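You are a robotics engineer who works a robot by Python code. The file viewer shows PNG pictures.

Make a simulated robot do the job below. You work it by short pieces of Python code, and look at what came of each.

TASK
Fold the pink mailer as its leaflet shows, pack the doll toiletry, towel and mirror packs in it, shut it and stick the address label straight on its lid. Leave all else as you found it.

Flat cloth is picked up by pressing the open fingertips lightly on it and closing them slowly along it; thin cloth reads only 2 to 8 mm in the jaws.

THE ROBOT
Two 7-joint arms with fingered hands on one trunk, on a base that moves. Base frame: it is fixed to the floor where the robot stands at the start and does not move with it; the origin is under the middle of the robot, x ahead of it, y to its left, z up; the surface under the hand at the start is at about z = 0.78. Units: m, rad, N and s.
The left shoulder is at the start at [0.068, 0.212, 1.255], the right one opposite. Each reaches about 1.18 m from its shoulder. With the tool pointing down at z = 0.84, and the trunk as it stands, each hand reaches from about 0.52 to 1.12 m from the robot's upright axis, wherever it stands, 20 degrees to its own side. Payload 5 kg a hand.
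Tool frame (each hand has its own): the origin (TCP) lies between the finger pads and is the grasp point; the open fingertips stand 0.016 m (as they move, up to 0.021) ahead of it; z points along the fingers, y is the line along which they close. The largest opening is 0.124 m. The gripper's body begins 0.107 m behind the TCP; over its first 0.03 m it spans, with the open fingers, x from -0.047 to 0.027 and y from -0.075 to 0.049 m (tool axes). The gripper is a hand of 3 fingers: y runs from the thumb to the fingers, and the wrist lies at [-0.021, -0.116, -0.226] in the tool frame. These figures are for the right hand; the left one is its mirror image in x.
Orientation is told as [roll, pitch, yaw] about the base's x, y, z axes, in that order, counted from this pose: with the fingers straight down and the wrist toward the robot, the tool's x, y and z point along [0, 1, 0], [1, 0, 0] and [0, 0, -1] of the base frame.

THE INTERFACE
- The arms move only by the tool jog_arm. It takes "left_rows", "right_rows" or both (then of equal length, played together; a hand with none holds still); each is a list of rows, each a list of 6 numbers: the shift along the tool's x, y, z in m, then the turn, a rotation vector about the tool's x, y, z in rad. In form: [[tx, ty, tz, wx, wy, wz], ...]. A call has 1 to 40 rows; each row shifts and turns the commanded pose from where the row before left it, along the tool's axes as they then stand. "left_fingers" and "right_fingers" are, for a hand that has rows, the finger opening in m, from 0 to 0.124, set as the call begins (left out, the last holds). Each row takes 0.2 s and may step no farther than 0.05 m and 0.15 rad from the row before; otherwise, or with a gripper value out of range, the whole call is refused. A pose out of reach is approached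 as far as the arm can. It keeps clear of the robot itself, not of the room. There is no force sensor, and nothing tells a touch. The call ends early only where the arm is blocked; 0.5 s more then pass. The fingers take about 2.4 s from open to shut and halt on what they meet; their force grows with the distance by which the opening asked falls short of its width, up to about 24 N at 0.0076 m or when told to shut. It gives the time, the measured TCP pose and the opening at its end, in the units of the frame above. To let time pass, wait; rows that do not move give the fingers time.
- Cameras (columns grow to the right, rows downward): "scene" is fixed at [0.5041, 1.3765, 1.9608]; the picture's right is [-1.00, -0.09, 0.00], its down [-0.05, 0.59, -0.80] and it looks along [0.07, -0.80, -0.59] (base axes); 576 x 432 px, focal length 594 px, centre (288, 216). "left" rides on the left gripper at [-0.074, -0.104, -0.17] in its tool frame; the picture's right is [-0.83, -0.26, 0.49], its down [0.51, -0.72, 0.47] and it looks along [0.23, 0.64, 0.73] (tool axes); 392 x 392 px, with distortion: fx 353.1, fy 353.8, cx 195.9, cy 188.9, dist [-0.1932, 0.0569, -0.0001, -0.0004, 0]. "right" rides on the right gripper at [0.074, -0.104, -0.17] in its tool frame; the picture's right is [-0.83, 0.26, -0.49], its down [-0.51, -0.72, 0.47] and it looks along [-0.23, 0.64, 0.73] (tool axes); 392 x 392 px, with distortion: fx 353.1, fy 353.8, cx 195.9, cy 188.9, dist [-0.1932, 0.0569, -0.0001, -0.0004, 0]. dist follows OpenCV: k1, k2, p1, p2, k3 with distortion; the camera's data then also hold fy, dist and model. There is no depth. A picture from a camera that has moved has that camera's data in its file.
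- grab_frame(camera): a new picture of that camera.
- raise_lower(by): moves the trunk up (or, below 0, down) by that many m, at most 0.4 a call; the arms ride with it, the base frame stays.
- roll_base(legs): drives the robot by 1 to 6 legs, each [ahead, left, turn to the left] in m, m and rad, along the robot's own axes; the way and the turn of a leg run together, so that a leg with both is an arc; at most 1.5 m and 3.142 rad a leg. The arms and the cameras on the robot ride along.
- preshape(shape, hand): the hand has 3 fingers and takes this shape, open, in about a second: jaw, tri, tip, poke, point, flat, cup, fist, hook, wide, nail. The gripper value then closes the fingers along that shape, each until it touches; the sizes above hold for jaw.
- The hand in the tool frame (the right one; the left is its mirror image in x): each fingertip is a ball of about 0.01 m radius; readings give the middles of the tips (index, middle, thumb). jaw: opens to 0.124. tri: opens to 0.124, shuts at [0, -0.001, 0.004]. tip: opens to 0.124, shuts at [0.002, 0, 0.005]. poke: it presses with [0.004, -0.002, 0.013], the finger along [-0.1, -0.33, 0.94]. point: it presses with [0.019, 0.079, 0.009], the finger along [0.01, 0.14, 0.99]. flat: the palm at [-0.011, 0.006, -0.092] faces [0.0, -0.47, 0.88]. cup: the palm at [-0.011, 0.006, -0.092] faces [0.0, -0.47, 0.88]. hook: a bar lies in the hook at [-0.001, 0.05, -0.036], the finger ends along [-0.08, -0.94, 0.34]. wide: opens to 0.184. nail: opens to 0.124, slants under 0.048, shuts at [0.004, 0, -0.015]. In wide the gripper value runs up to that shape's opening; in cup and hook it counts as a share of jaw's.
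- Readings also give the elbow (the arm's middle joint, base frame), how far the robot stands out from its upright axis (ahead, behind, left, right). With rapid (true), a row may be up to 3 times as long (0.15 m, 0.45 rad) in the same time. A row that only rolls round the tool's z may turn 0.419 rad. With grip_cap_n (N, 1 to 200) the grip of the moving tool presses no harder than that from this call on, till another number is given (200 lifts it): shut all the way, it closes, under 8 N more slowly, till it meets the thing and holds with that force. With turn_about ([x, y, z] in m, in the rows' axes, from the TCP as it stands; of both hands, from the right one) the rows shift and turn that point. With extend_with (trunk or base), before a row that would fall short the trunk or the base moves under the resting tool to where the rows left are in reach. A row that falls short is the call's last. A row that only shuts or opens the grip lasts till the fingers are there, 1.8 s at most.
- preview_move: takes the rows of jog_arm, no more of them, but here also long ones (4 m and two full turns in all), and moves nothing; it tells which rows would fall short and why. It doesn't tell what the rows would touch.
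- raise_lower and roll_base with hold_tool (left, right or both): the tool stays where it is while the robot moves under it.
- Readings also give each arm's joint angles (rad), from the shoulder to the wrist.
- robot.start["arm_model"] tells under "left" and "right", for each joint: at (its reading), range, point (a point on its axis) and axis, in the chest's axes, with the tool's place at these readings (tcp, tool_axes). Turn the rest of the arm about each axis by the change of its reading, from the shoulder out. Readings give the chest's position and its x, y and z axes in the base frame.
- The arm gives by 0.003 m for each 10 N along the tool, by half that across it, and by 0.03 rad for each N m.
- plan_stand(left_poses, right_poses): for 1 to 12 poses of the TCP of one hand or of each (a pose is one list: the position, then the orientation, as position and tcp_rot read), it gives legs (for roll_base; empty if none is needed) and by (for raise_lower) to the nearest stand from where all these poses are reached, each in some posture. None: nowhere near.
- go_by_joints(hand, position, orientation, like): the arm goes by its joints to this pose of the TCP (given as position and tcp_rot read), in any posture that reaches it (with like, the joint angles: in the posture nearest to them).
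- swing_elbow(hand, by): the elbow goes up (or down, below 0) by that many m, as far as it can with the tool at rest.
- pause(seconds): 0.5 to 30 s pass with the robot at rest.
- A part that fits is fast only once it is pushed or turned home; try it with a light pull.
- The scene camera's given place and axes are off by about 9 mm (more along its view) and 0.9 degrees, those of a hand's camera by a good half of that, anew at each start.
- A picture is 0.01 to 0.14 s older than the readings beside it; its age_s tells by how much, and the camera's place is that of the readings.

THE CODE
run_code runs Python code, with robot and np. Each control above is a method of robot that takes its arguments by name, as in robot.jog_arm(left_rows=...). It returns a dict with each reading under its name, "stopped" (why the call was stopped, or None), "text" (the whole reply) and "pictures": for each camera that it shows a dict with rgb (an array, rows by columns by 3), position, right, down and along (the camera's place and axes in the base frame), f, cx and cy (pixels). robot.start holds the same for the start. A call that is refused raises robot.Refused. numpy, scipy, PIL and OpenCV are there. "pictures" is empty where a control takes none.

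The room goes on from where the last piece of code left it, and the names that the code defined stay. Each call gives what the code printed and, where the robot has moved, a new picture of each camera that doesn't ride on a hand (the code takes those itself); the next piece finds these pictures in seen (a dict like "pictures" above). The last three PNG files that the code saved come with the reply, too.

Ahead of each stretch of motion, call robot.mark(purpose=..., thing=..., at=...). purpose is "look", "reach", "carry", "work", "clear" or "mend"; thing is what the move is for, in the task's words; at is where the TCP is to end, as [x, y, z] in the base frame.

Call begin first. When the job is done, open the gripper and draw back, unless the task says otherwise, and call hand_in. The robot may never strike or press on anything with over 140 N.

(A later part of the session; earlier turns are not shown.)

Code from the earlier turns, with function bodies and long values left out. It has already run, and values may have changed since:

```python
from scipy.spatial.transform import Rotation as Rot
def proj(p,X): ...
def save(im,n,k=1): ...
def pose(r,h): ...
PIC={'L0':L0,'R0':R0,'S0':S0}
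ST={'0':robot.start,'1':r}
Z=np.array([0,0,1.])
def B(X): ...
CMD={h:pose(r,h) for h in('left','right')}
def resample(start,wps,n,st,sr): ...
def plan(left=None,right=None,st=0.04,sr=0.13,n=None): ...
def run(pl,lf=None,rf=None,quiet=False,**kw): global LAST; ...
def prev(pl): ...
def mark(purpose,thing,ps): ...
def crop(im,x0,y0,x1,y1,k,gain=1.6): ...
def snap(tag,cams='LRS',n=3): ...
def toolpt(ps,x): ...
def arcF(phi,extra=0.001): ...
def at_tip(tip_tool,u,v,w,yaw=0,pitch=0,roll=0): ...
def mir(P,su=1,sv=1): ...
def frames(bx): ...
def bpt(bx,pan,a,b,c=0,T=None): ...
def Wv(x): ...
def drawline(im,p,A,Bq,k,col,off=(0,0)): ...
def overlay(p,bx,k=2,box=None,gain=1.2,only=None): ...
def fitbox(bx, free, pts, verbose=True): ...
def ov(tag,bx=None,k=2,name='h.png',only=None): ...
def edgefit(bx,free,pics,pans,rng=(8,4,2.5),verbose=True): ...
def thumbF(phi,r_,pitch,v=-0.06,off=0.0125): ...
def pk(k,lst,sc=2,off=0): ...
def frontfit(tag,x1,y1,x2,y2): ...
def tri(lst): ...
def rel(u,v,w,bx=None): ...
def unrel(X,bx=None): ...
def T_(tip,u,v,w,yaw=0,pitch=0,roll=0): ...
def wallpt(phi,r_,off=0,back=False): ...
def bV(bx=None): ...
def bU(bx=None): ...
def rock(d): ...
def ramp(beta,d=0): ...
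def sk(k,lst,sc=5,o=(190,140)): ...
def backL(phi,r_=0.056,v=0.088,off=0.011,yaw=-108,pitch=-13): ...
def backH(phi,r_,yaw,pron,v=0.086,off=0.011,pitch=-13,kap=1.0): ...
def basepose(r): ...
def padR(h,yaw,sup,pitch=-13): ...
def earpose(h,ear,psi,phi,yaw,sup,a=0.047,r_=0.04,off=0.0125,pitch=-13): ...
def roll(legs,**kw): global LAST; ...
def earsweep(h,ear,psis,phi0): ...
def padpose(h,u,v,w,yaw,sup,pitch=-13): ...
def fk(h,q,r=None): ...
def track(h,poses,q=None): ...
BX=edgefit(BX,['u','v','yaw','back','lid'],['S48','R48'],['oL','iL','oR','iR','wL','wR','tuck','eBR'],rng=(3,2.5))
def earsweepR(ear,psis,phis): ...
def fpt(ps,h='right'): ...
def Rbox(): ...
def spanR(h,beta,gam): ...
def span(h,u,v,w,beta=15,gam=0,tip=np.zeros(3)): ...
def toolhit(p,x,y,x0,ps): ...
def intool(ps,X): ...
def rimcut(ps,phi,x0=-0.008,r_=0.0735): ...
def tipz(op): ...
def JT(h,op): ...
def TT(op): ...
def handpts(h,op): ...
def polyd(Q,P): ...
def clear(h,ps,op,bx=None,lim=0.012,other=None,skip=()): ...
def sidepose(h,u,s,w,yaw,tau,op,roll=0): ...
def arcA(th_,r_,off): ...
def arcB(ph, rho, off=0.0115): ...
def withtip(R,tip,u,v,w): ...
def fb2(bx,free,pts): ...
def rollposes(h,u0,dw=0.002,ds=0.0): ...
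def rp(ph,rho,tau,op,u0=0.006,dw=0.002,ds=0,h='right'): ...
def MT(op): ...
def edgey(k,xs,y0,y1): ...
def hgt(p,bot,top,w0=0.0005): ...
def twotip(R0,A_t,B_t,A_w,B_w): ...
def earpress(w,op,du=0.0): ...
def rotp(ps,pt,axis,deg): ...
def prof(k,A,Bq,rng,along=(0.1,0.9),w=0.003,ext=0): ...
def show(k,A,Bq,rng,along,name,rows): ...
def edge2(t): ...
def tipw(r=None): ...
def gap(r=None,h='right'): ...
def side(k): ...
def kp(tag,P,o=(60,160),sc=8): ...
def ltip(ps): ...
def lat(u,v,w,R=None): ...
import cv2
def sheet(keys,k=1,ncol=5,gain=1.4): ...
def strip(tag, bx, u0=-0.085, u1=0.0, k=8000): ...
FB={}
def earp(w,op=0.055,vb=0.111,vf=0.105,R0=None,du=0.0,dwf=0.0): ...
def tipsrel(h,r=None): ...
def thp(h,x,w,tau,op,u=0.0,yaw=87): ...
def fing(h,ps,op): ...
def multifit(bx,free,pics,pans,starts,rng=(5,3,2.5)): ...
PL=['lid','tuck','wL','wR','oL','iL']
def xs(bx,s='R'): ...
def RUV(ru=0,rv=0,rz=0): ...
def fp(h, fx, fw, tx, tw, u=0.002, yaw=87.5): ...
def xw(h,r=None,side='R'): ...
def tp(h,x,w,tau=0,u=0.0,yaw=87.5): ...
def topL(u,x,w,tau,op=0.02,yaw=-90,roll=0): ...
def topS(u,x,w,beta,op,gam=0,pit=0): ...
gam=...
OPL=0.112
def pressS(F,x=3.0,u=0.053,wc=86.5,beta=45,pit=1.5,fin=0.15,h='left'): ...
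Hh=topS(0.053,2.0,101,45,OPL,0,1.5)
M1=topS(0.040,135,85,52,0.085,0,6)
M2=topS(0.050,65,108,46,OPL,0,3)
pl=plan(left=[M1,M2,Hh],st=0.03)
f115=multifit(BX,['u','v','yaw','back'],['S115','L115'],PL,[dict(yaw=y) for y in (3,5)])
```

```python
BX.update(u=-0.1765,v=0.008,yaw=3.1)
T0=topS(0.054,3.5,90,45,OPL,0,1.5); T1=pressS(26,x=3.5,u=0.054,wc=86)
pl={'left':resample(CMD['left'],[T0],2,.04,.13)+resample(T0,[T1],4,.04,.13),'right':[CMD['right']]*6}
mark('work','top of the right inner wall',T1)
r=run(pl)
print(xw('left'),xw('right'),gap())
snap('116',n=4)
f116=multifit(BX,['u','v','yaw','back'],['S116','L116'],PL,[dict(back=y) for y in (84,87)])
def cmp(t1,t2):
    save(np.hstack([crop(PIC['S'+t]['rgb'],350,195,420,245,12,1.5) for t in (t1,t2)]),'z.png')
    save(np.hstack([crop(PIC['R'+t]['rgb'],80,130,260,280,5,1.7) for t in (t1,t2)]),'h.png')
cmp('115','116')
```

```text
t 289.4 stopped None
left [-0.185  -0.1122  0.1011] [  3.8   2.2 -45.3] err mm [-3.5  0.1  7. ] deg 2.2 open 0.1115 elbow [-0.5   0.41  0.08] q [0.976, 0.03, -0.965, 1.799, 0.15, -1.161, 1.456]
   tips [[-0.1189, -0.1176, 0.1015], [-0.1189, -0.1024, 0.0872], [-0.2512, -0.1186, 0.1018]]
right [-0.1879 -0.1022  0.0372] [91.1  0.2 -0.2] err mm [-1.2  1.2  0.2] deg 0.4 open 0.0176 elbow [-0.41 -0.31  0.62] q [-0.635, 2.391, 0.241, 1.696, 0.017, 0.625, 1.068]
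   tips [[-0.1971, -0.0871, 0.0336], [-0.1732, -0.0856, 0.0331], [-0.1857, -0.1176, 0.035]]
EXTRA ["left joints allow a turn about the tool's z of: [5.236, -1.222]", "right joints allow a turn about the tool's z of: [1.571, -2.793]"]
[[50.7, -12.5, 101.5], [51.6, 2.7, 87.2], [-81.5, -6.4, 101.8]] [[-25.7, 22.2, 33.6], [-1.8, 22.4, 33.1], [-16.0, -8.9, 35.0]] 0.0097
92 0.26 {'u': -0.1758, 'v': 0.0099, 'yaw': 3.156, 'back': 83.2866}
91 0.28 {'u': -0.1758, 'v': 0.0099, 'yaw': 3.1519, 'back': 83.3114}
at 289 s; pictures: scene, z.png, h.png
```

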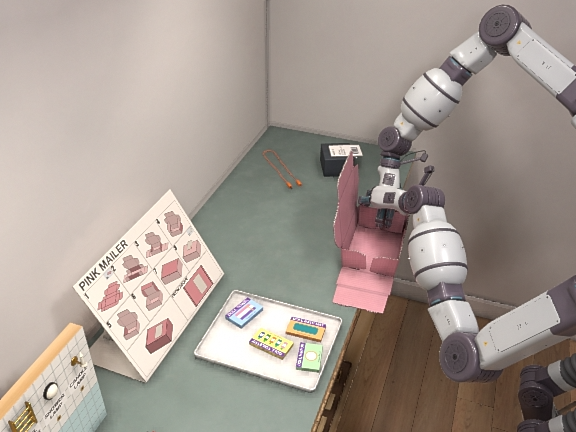

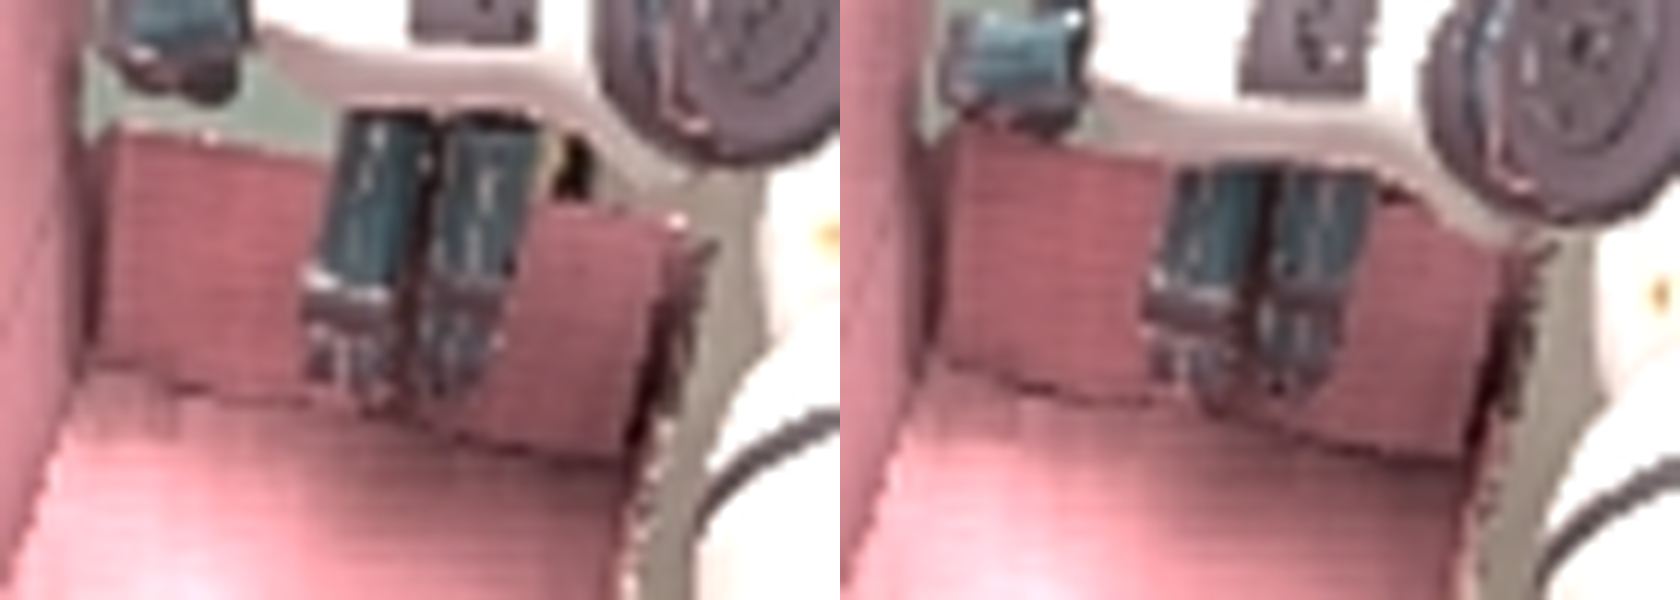

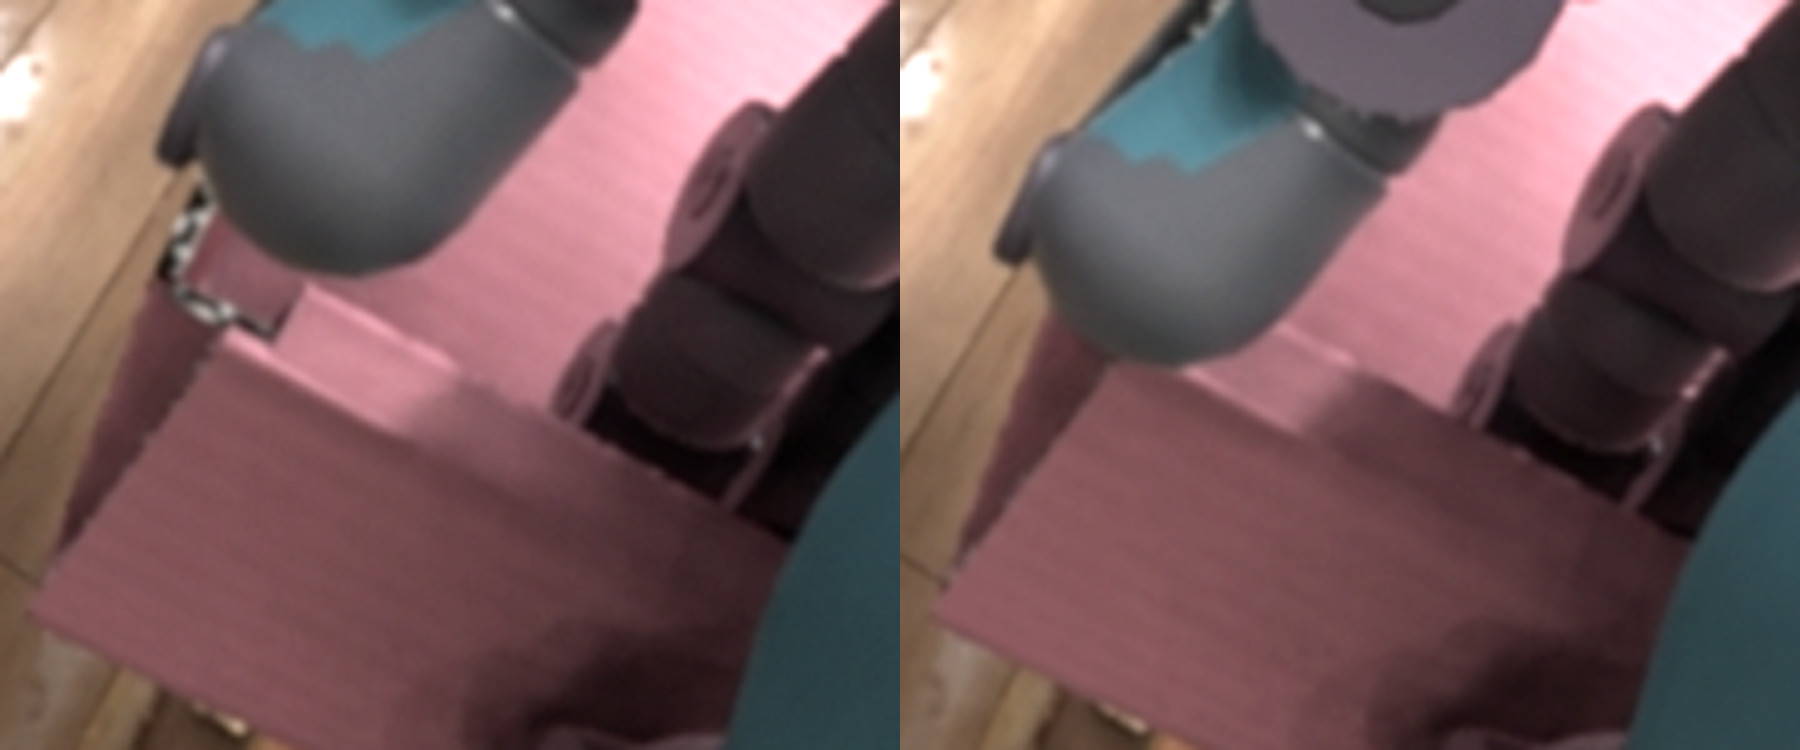

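```python
def circ(im,p,X,rad,k,o,col=(0,255,255)):
    uv=proj(p,X); d=(X-p['position'])@p['along']; rr=rad*p['f']/d*k
    cv2.circle(im,(int((uv[0]-o[0])*k),int((uv[1]-o[1])*k)),int(rr),col,1)
def tipsW(h,r): p,R=pose(r,h); return p+np.array(r[h+'_fingertips'])@R.T
ims=[]
for t,bx in (('115',dict(BX,bR=50,iR=122)),('116',dict(BX,bR=50,iR=122)),('93',dict(FB['92'],v=0.0099,bR=60,iR=120))):
    o=(354,192); im=np.ascontiguousarray(gam(overlay(PIC['S'+t],bx,22,(354,192,384,222),gain=1.4,only=['bR']),0.7))
    for X in tipsW('left',ST[t])[:2]: circ(im,PIC['S'+t],X,0.0095,22,o)
    ims.append(im)
save(np.hstack(ims),'z.png')
ims=[]
for t in ('115','116'):
    im=np.ascontiguousarray(overlay(PIC['R'+t],dict(BX,bR=50,iR=122),5,(80,110,260,260),gain=1.7,only=['bR','oR']))
    circ(im,PIC['R'+t],tipsW('left',ST[t])[2],0.0095,5,(80,110)); ims.append(im)
save(np.hstack(ims),'h.png')
```

```text
Traceback (most recent call last):
  File "code192", line 7, in <module>
    o=(354,192); im=np.ascontiguousarray(gam(overlay(PIC['S'+t],bx,22,(354,192,384,222),gain=1.4,only=['bR']),0.7))
                                         ~~~^^^^^^^^^^^^^^^^^^^^^^^^^^^^^^^^^^^^^^^^^^^^^^^^^^^^^^^^^^^^^^^^^^^^^^
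TypeError: 'int' object is not callable
at 289 s; pictures: none, as the robot has not moved
```

```python
def gm(im,g=0.6): return (255*(im/255.)**g).astype(np.uint8)
print(type(gam))
def gam_(im,g=0.55): return gm(im,g)
ims=[]
for t,bx in (('115',dict(BX,bR=50,iR=122)),('116',dict(BX,bR=50,iR=122)),('93',dict(FB['92'],v=0.0099,bR=60,iR=120))):
    o=(354,192); im=np.ascontiguousarray(gm(overlay(PIC['S'+t],bx,22,(354,192,384,222),gain=1.4,only=['bR']),0.7))
    for X in tipsW('left',ST[t])[:2]: circ(im,PIC['S'+t],X,0.0095,22,o)
    ims.append(im)
save(np.hstack(ims),'z.png')
ims=[]
for t in ('115','116'):
    im=np.ascontiguousarray(overlay(PIC['R'+t],dict(BX,bR=50,iR=122),5,(80,110,260,260),gain=1.7,only=['bR','oR']))
    circ(im,PIC['R'+t],tipsW('left',ST[t])[2],0.0095,5,(80,110)); ims.append(im)
save(np.hstack(ims),'h.png')
```

```text
<class 'int'>
at 289 s; pictures: z.png, h.png
```

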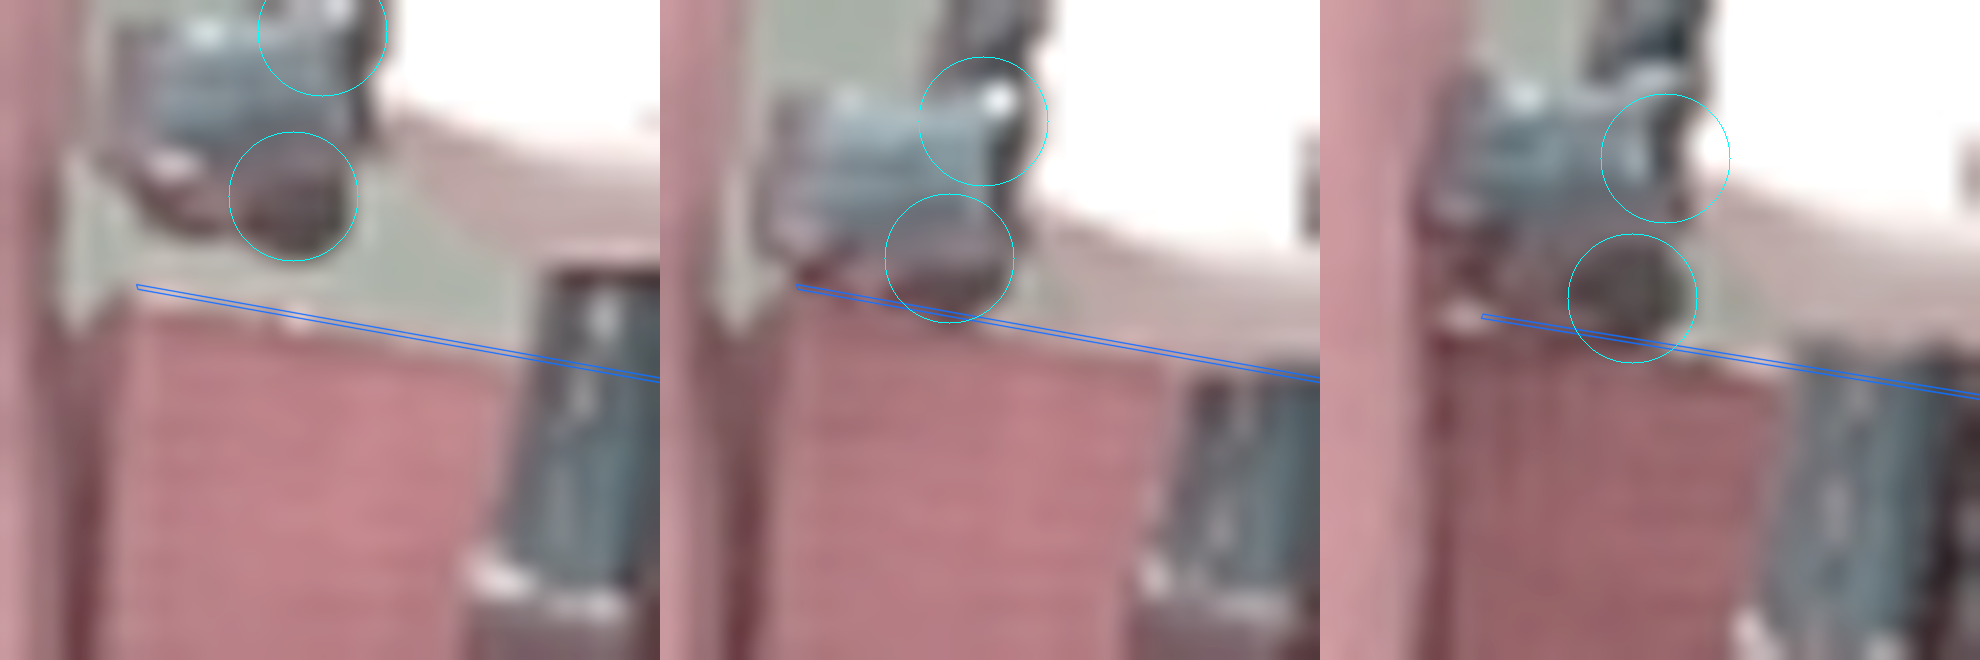

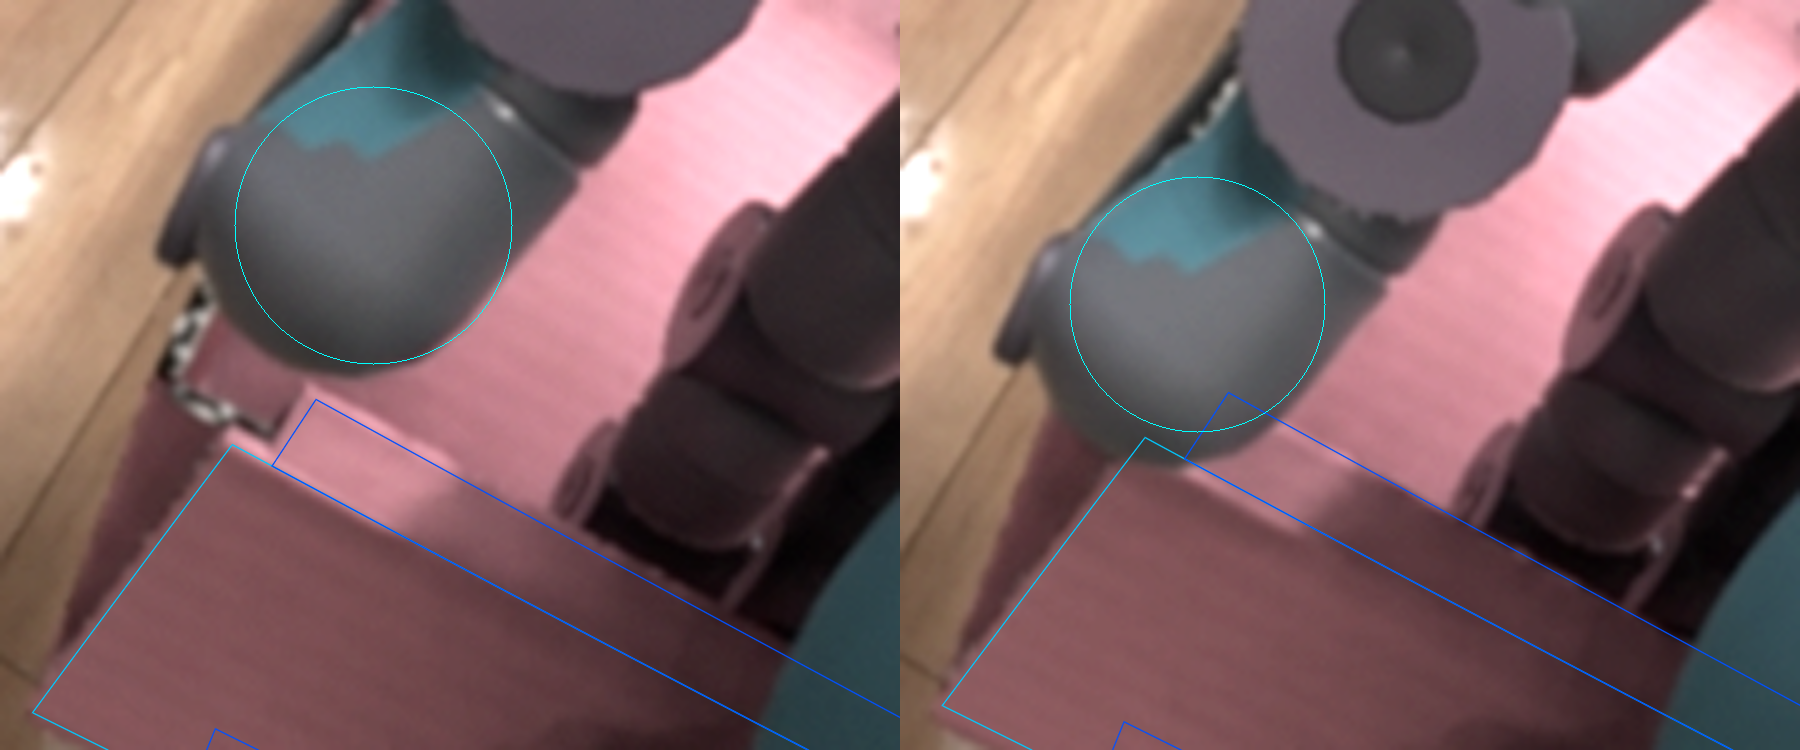

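```python
T2=pressS(56,x=5.5,u=0.054,wc=85.5)
pl={'left':resample(CMD['left'],[T2],5,.04,.13),'right':[CMD['right']]*5}
r=run(pl)
print(xw('left'),xw('right'),gap())
snap('117',n=4)
f117=multifit(BX,['u','v','yaw','back'],['S117','L117'],PL,[dict(back=y) for y in (84,87)])
cmp('116','117')
```

```text
t 291.1 stopped None
left [-0.1849 -0.1131  0.0995] [  3.    3.2 -46.1] err mm [-3.1 -4.2 14.9] deg 4.7 open 0.1112 elbow [-0.5   0.41  0.07] q [0.974, 0.031, -0.953, 1.791, 0.183, -1.148, 1.443]
   tips [[-0.119, -0.1193, 0.0989], [-0.1203, -0.1034, 0.0845], [-0.2512, -0.1187, 0.1014]]
right [-0.188  -0.1018  0.0378] [91.1  0.2 -0.3] err mm [-1.3  1.6  0.8] deg 0.5 open 0.0168 elbow [-0.41 -0.31  0.61] q [-0.637, 2.391, 0.241, 1.696, 0.017, 0.625, 1.066]
   tips [[-0.197, -0.0876, 0.0334], [-0.1723, -0.0841, 0.0339], [-0.1858, -0.1172, 0.0356]]
EXTRA ["left joints allow a turn about the tool's z of: [5.411, -1.222]", "right joints allow a turn about the tool's z of: [1.571, -2.793]"]
[[50.6, -14.2, 98.9], [50.1, 1.7, 84.5], [-81.5, -6.5, 101.4]] [[-25.6, 21.6, 33.4], [-0.8, 23.8, 33.9], [-16.1, -8.5, 35.6]] 0.0088
92 0.26 {'u': -0.1759, 'v': 0.01, 'yaw': 3.1481, 'back': 83.3809}
88 0.26 {'u': -0.1758, 'v': 0.01, 'yaw': 3.1518, 'back': 83.394}
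at 291 s; pictures: scene, z.png, h.png
```

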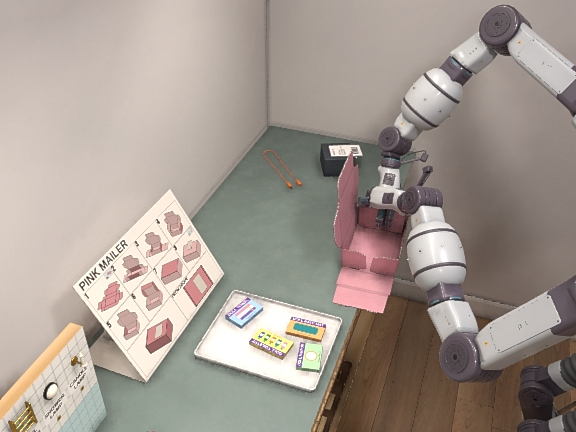

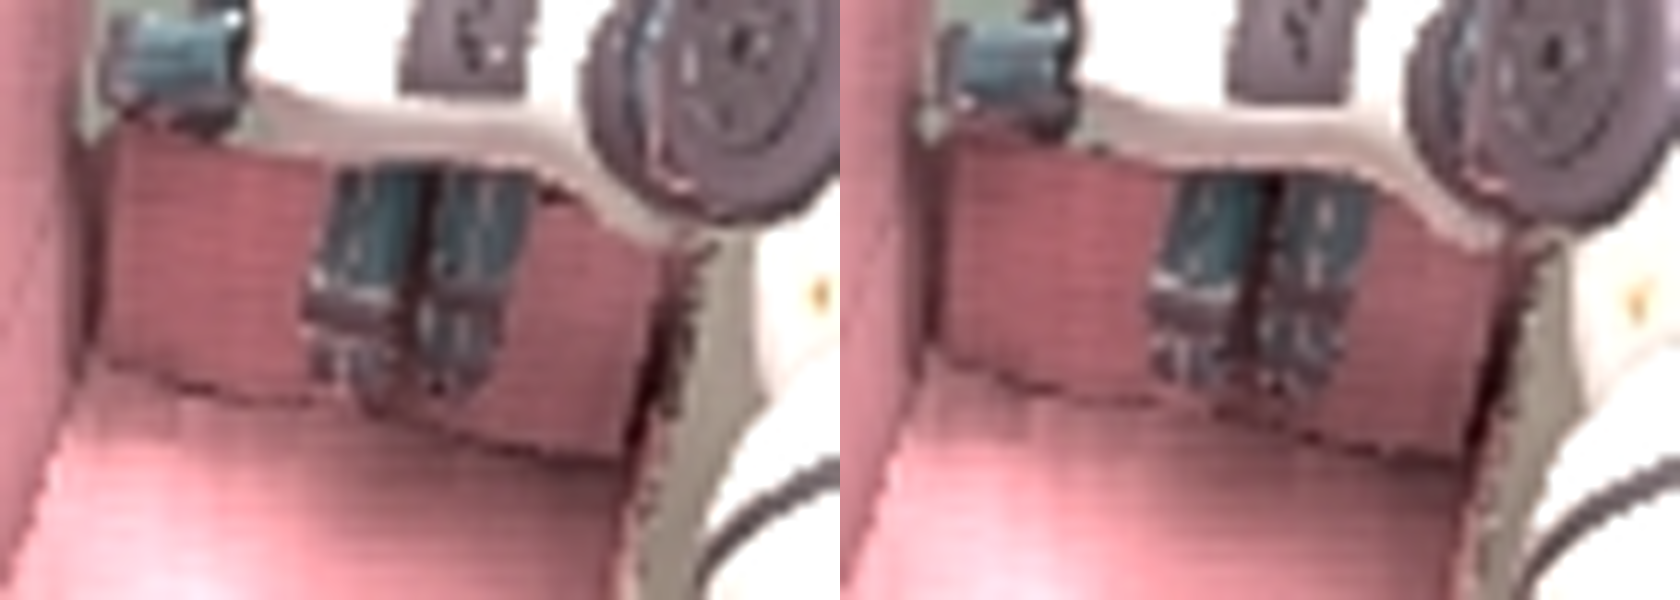

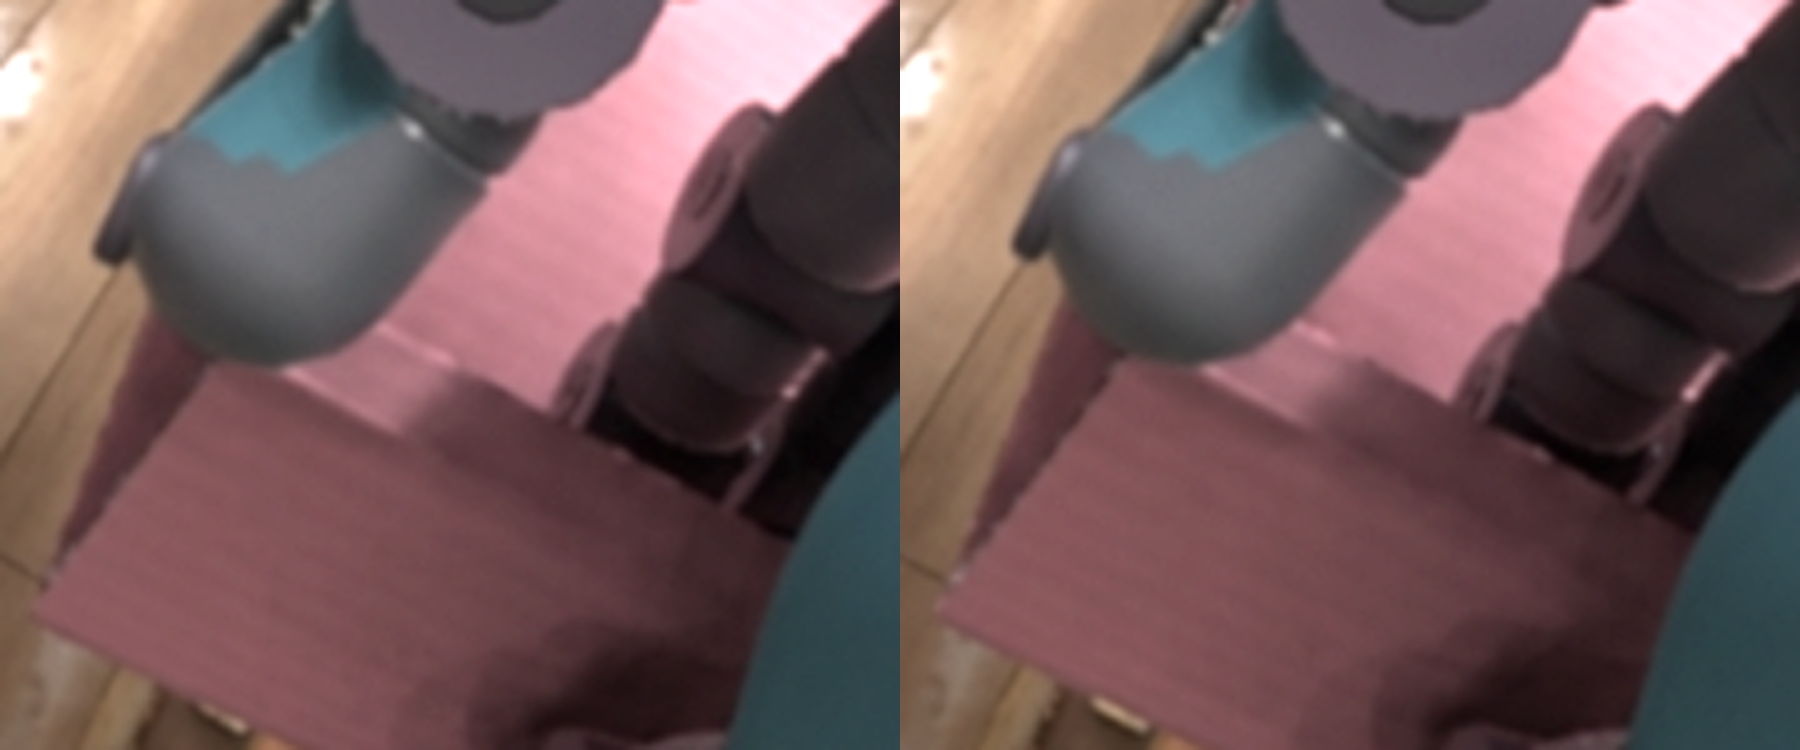

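```python
T3=pressS(24,x=5.0,u=0.054,wc=85.5)
pl={'left':resample(CMD['left'],[T3],8,.04,.13),'right':[CMD['right']]*8}
mark('work','tabs of the right inner wall',T3)
r=run(pl,rf=0.0,grip_cap_n=200)
print(xw('left'),xw('right'),gap())
snap('118',n=4)
f118=multifit(BX,['u','v','yaw','back'],['S118','L118'],PL,[dict(back=y) for y in (84,87)])
cmp('117','118')
```

```text
t 293.2 stopped None
left [-0.1832 -0.1134  0.1006] [  2.7   1.8 -45.7] err mm [-1.6 -2.5  6.4] deg 2.5 open 0.111 elbow [-0.5   0.41  0.08] q [0.984, 0.037, -0.967, 1.798, 0.169, -1.145, 1.445]
   tips [[-0.1173, -0.1199, 0.1015], [-0.1198, -0.1015, 0.0819], [-0.2496, -0.1186, 0.1008]]
right [-0.1878 -0.1035  0.0361] [91.2 -0.1 -0.2] err mm [-1.1 -0.1 -0.9] deg 0.3 open 0.0129 elbow [-0.41 -0.31  0.61] q [-0.634, 2.389, 0.241, 1.698, 0.016, 0.627, 1.066]
   tips [[-0.1965, -0.0912, 0.0313], [-0.173, -0.0891, 0.0328], [-0.1875, -0.1145, 0.0338]]
EXTRA ["left joints allow a turn about the tool's z of: [5.236, -1.222]", "right joints allow a turn about the tool's z of: [1.571, -2.793]"]
[[52.2, -14.9, 101.5], [50.7, 3.6, 81.9], [-79.8, -6.5, 100.8]] [[-25.4, 18.0, 31.3], [-1.7, 18.8, 32.8], [-17.7, -5.7, 33.8]] 0.0025
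93 0.26 {'u': -0.1779, 'v': 0.0138, 'yaw': 3.5522, 'back': 83.967}
92 0.29 {'u': -0.1779, 'v': 0.0138, 'yaw': 3.5533, 'back': 83.9741}
at 293 s; pictures: scene, z.png, h.png
```

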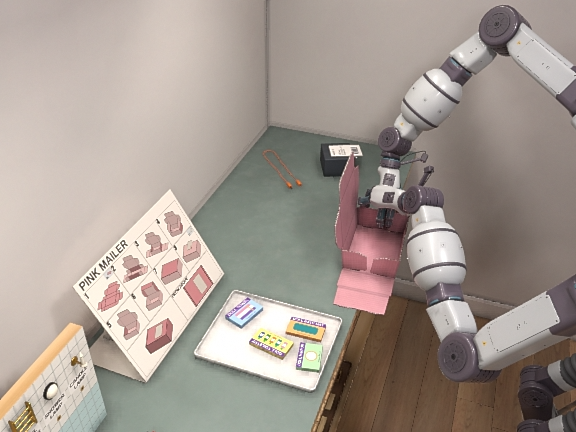

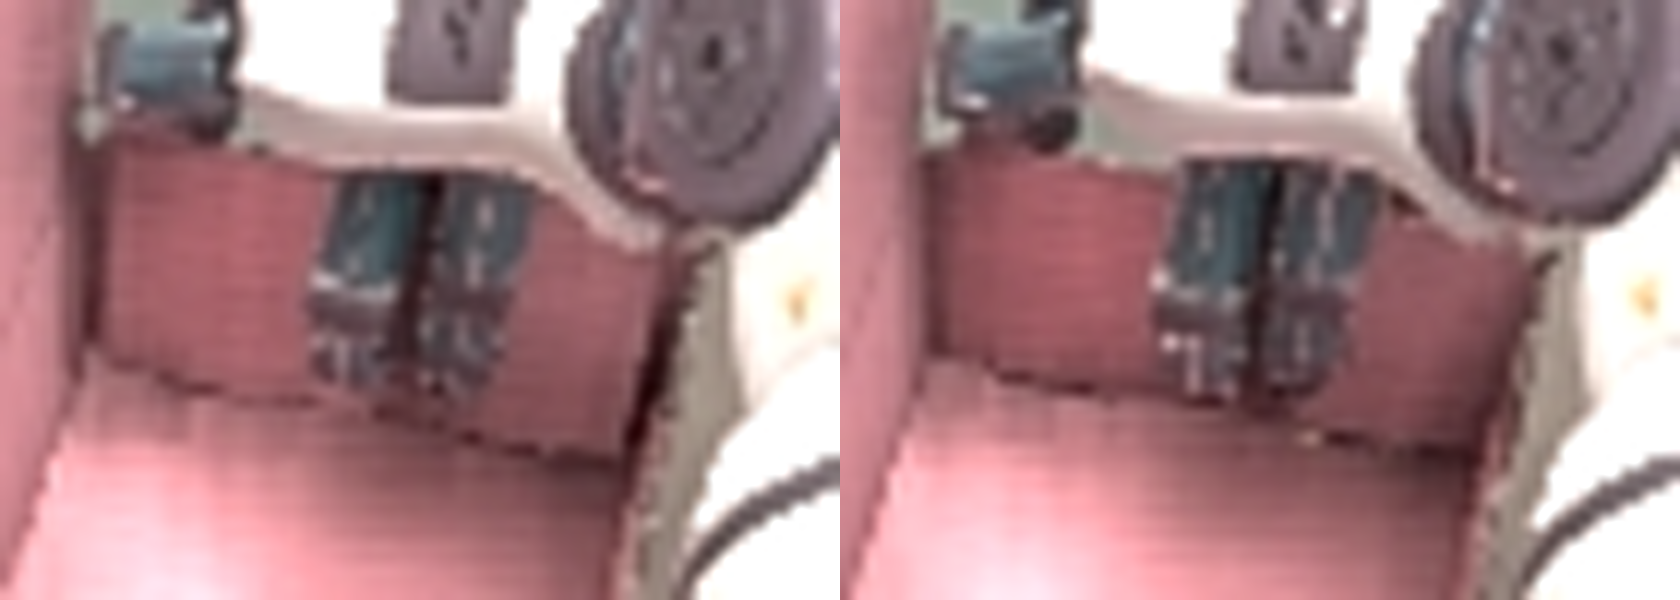

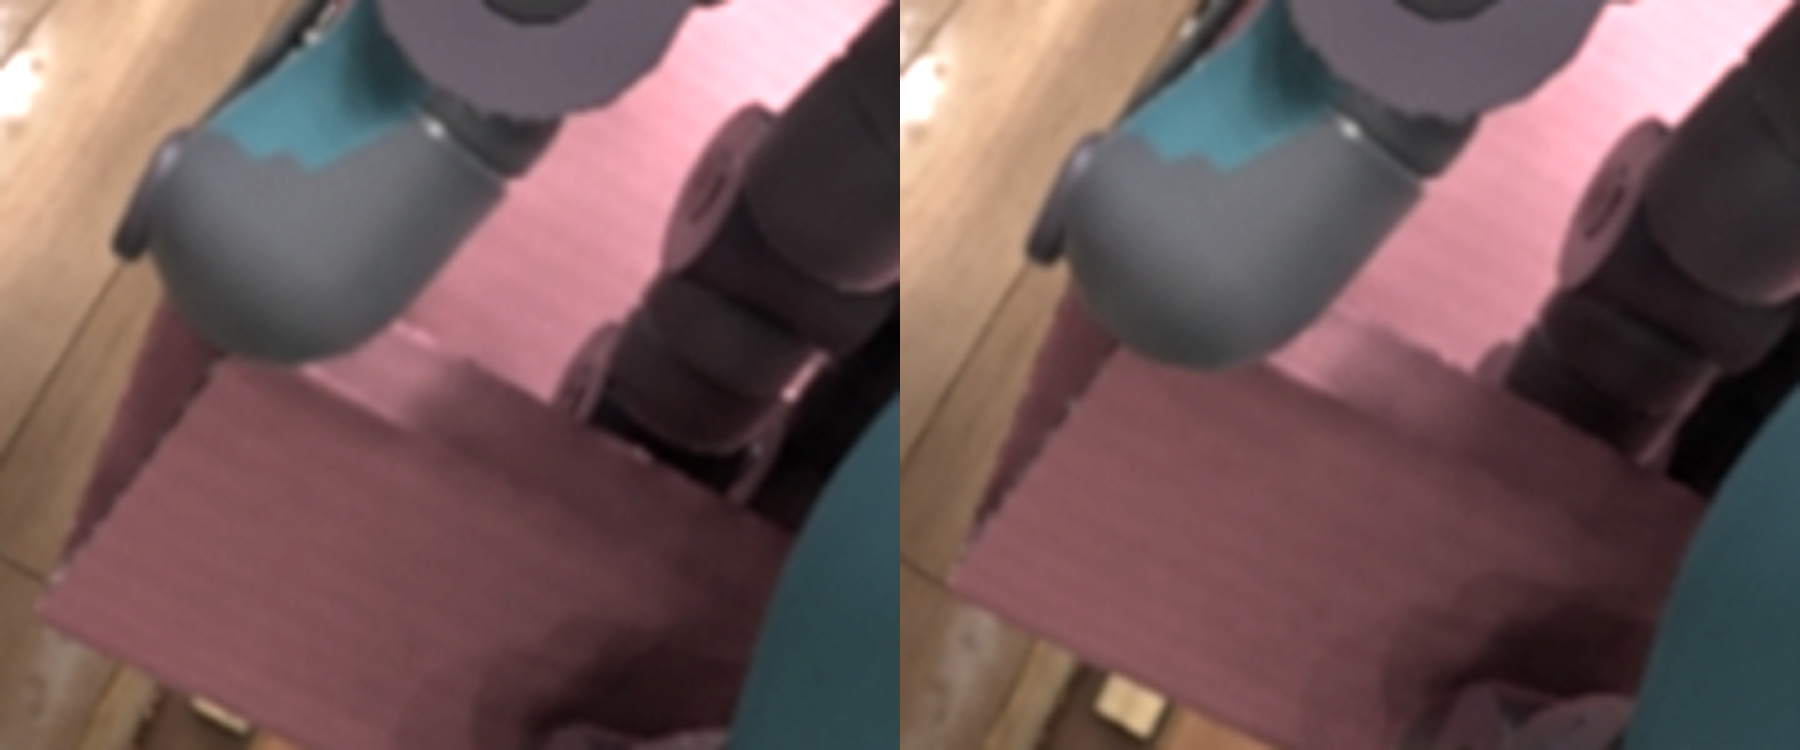

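```python
BX.update(u=-0.178,v=0.0138,yaw=3.55,back=84)
r=run({'right':[CMD['right']]},rf=0.0,grip_cap_n=8,quiet=True); print(gap())
U0=topS(0.053,0,97,45,OPL,0,1.5); U1=topS(0.053,9.5,96,45,OPL,0,1.5); U2=topS(0.053,9.5,89,45,OPL,0,1.5)
pl={'left':resample(CMD['left'],[U0],2,.04,.13)+[U1,U1,U2],'right':[CMD['right']]*5}
mark('work','top of the right inner wall',U2)
r=run(pl)
print(xw('left'),xw('right'),gap())
snap('119',n=4)
f119=multifit(BX,['u','v','yaw','back'],['S119','L119'],PL,[dict(back=y) for y in (84,)])
cmp('118','119')
```

```text
0.0047
t 295.5 stopped None
left [-0.1856 -0.1028  0.1059] [  3.7   1.1 -45.2] err mm [-2.3 -1.1  1. ] deg 0.5 open 0.1118 elbow [-0.5   0.42  0.07] q [0.977, 0.052, -0.967, 1.831, 0.147, -1.164, 1.456]
   tips [[-0.1195, -0.1083, 0.1076], [-0.1198, -0.0925, 0.0907], [-0.2518, -0.1092, 0.1053]]
right [-0.1864 -0.103   0.0365] [91.2  0.1 -0.2] err mm [ 0.3  0.4 -0.5] deg 0.3 open 0.0102 elbow [-0.41 -0.32  0.61] q [-0.632, 2.391, 0.241, 1.698, 0.016, 0.627, 1.066]
   tips [[-0.1949, -0.0916, 0.033], [-0.1718, -0.0882, 0.0323], [-0.186, -0.1159, 0.0331]]
EXTRA ["left joints allow a turn about the tool's z of: [5.236, -1.222]", "right joints allow a turn about the tool's z of: [1.745, -2.443]"]
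[[50.8, -9.5, 107.6], [51.5, 6.3, 90.7], [-81.3, -2.2, 105.3]] [[-23.4, 11.8, 33.0], [-0.2, 13.8, 32.3], [-16.0, -13.0, 33.1]] 0.0035
90 0.26 {'u': -0.1776, 'v': 0.0133, 'yaw': 4.5867, 'back': 84.136}
at 296 s; pictures: scene, z.png, h.png
```

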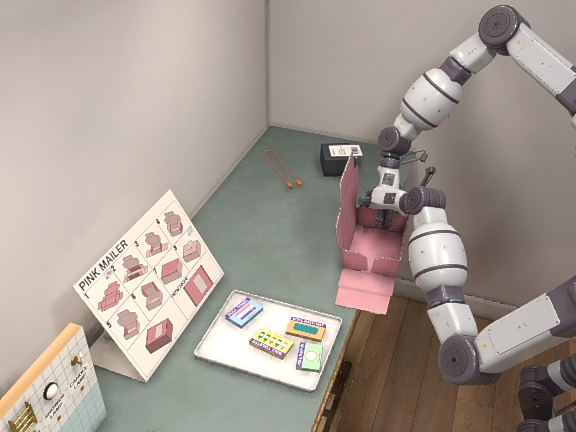

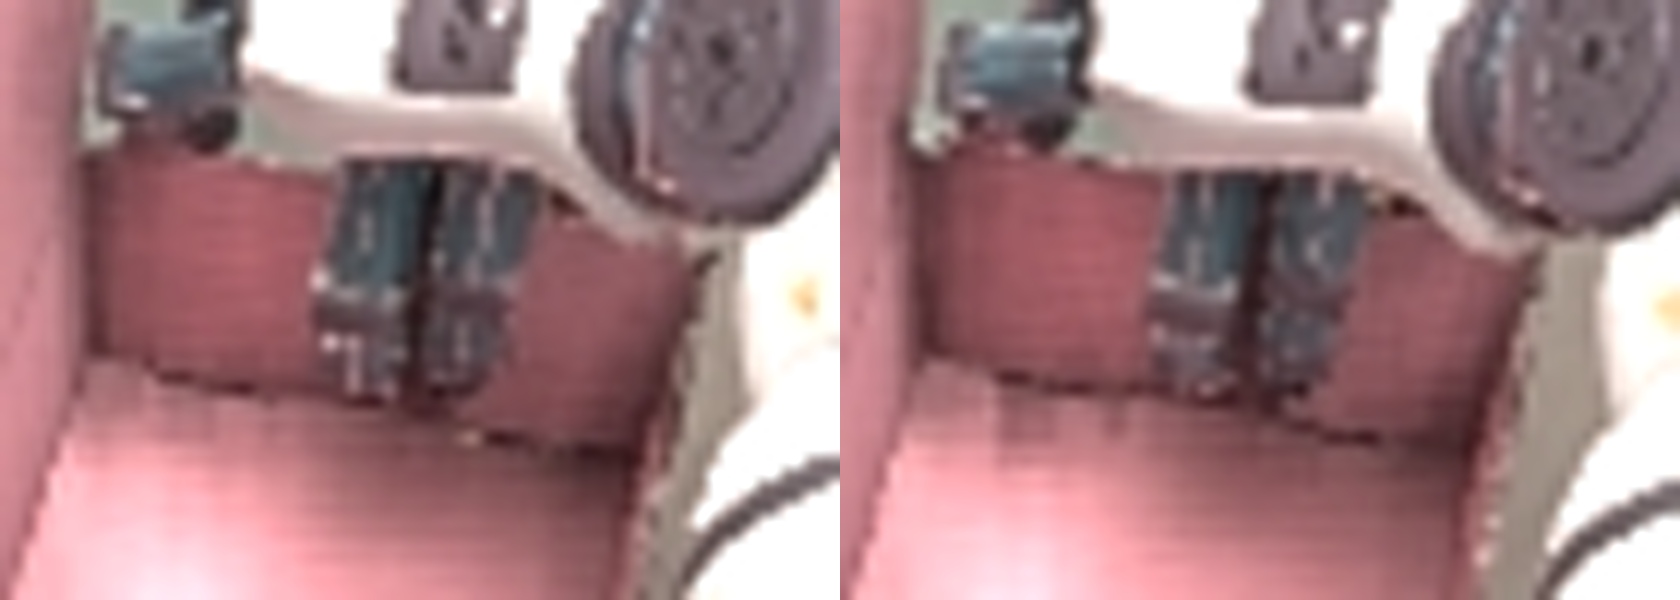

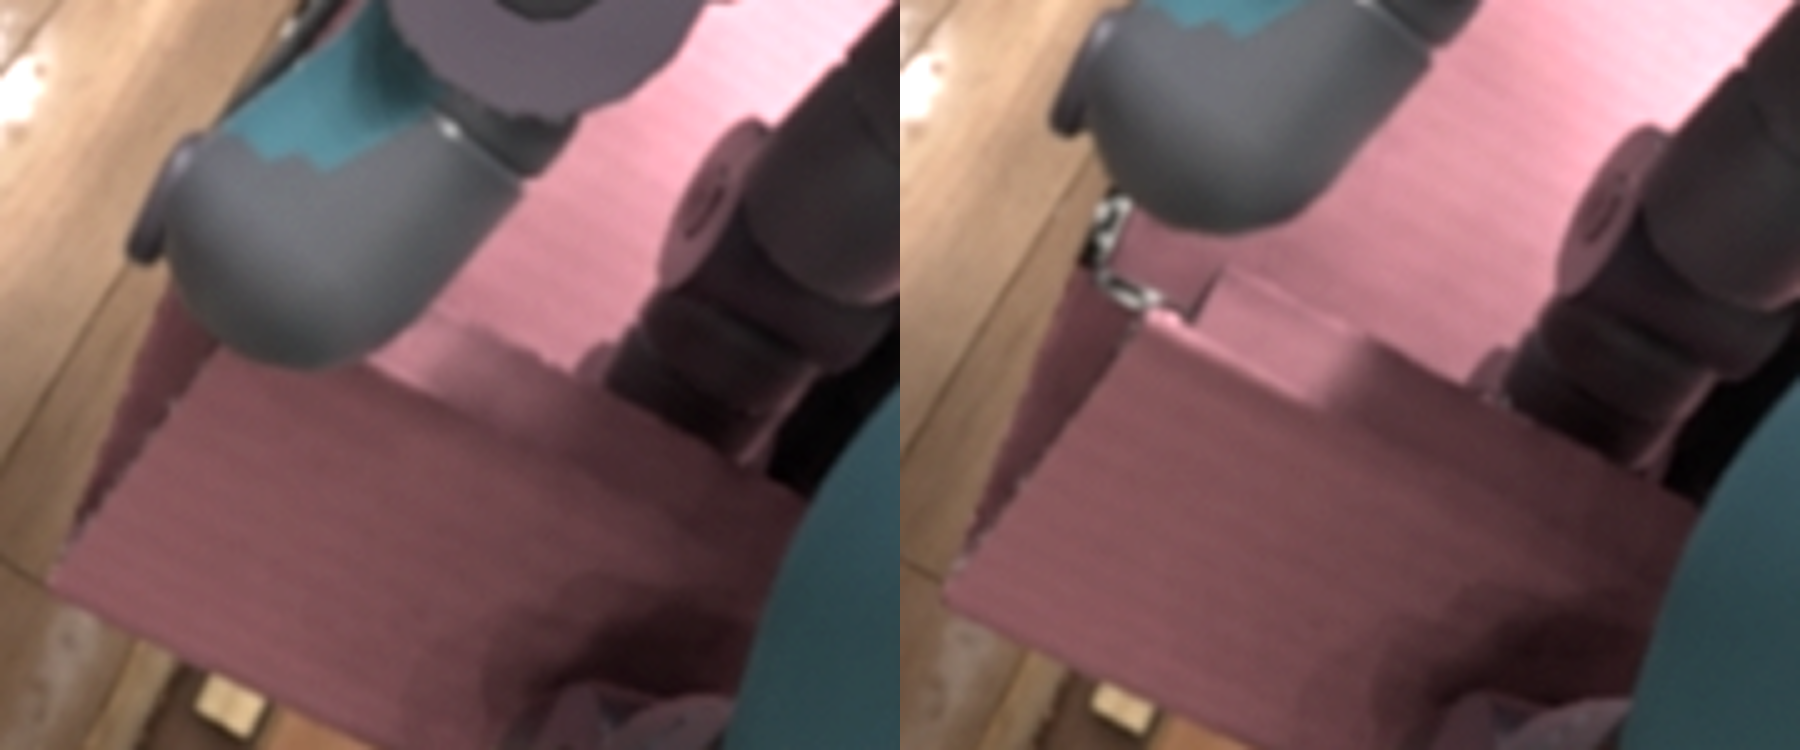

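```python
BX.update(u=-0.1776,v=0.0133,yaw=4.55)
T4=pressS(55,x=9.0,u=0.054,wc=85.5,fin=0.05)
pl={'left':resample(CMD['left'],[T4],7,.04,.13),'right':[CMD['right']]*7}
r=run(pl)
print(xw('left'),xw('right'),gap())
snap('120',n=4)
f120=multifit(BX,['u','v','yaw','back'],['S120','L120'],PL,[dict(back=y) for y in (84,87)])
cmp('119','120')
```

```text
t 297.7 stopped None
left [-0.1825 -0.1056  0.1021] [  4.3   3.2 -46.7] err mm [-2.4 -3.7 17.2] deg 4.6 open 0.1112 elbow [-0.5   0.42  0.07] q [0.967, 0.042, -0.946, 1.808, 0.171, -1.152, 1.461]
   tips [[-0.1164, -0.1103, 0.1016], [-0.1182, -0.0973, 0.0879], [-0.2486, -0.1127, 0.104]]
right [-0.1861 -0.1029  0.0368] [91.3  0.1 -0.3] err mm [ 0.6  0.6 -0.2] deg 0.3 open 0.0088 elbow [-0.41 -0.32  0.61] q [-0.637, 2.391, 0.243, 1.695, 0.017, 0.627, 1.065]
   tips [[-0.1948, -0.0915, 0.0321], [-0.1702, -0.0884, 0.0335], [-0.1856, -0.1161, 0.0338]]
EXTRA ["left joints allow a turn about the tool's z of: [5.411, -1.222]", "right joints allow a turn about the tool's z of: [1.745, -2.793]"]
[[51.2, -12.1, 101.6], [50.4, 1.0, 87.9], [-80.8, -4.0, 104.0]] [[-25.5, 12.9, 32.1], [-0.7, 14.0, 33.5], [-18.2, -12.3, 33.8]] 0.0038
87 0.29 {'u': -0.1778, 'v': 0.0137, 'yaw': 4.5751, 'back': 84.136}
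86 0.3 {'u': -0.1777, 'v': 0.0134, 'yaw': 4.578, 'back': 84.1547}
at 298 s; pictures: scene, z.png, h.png
```

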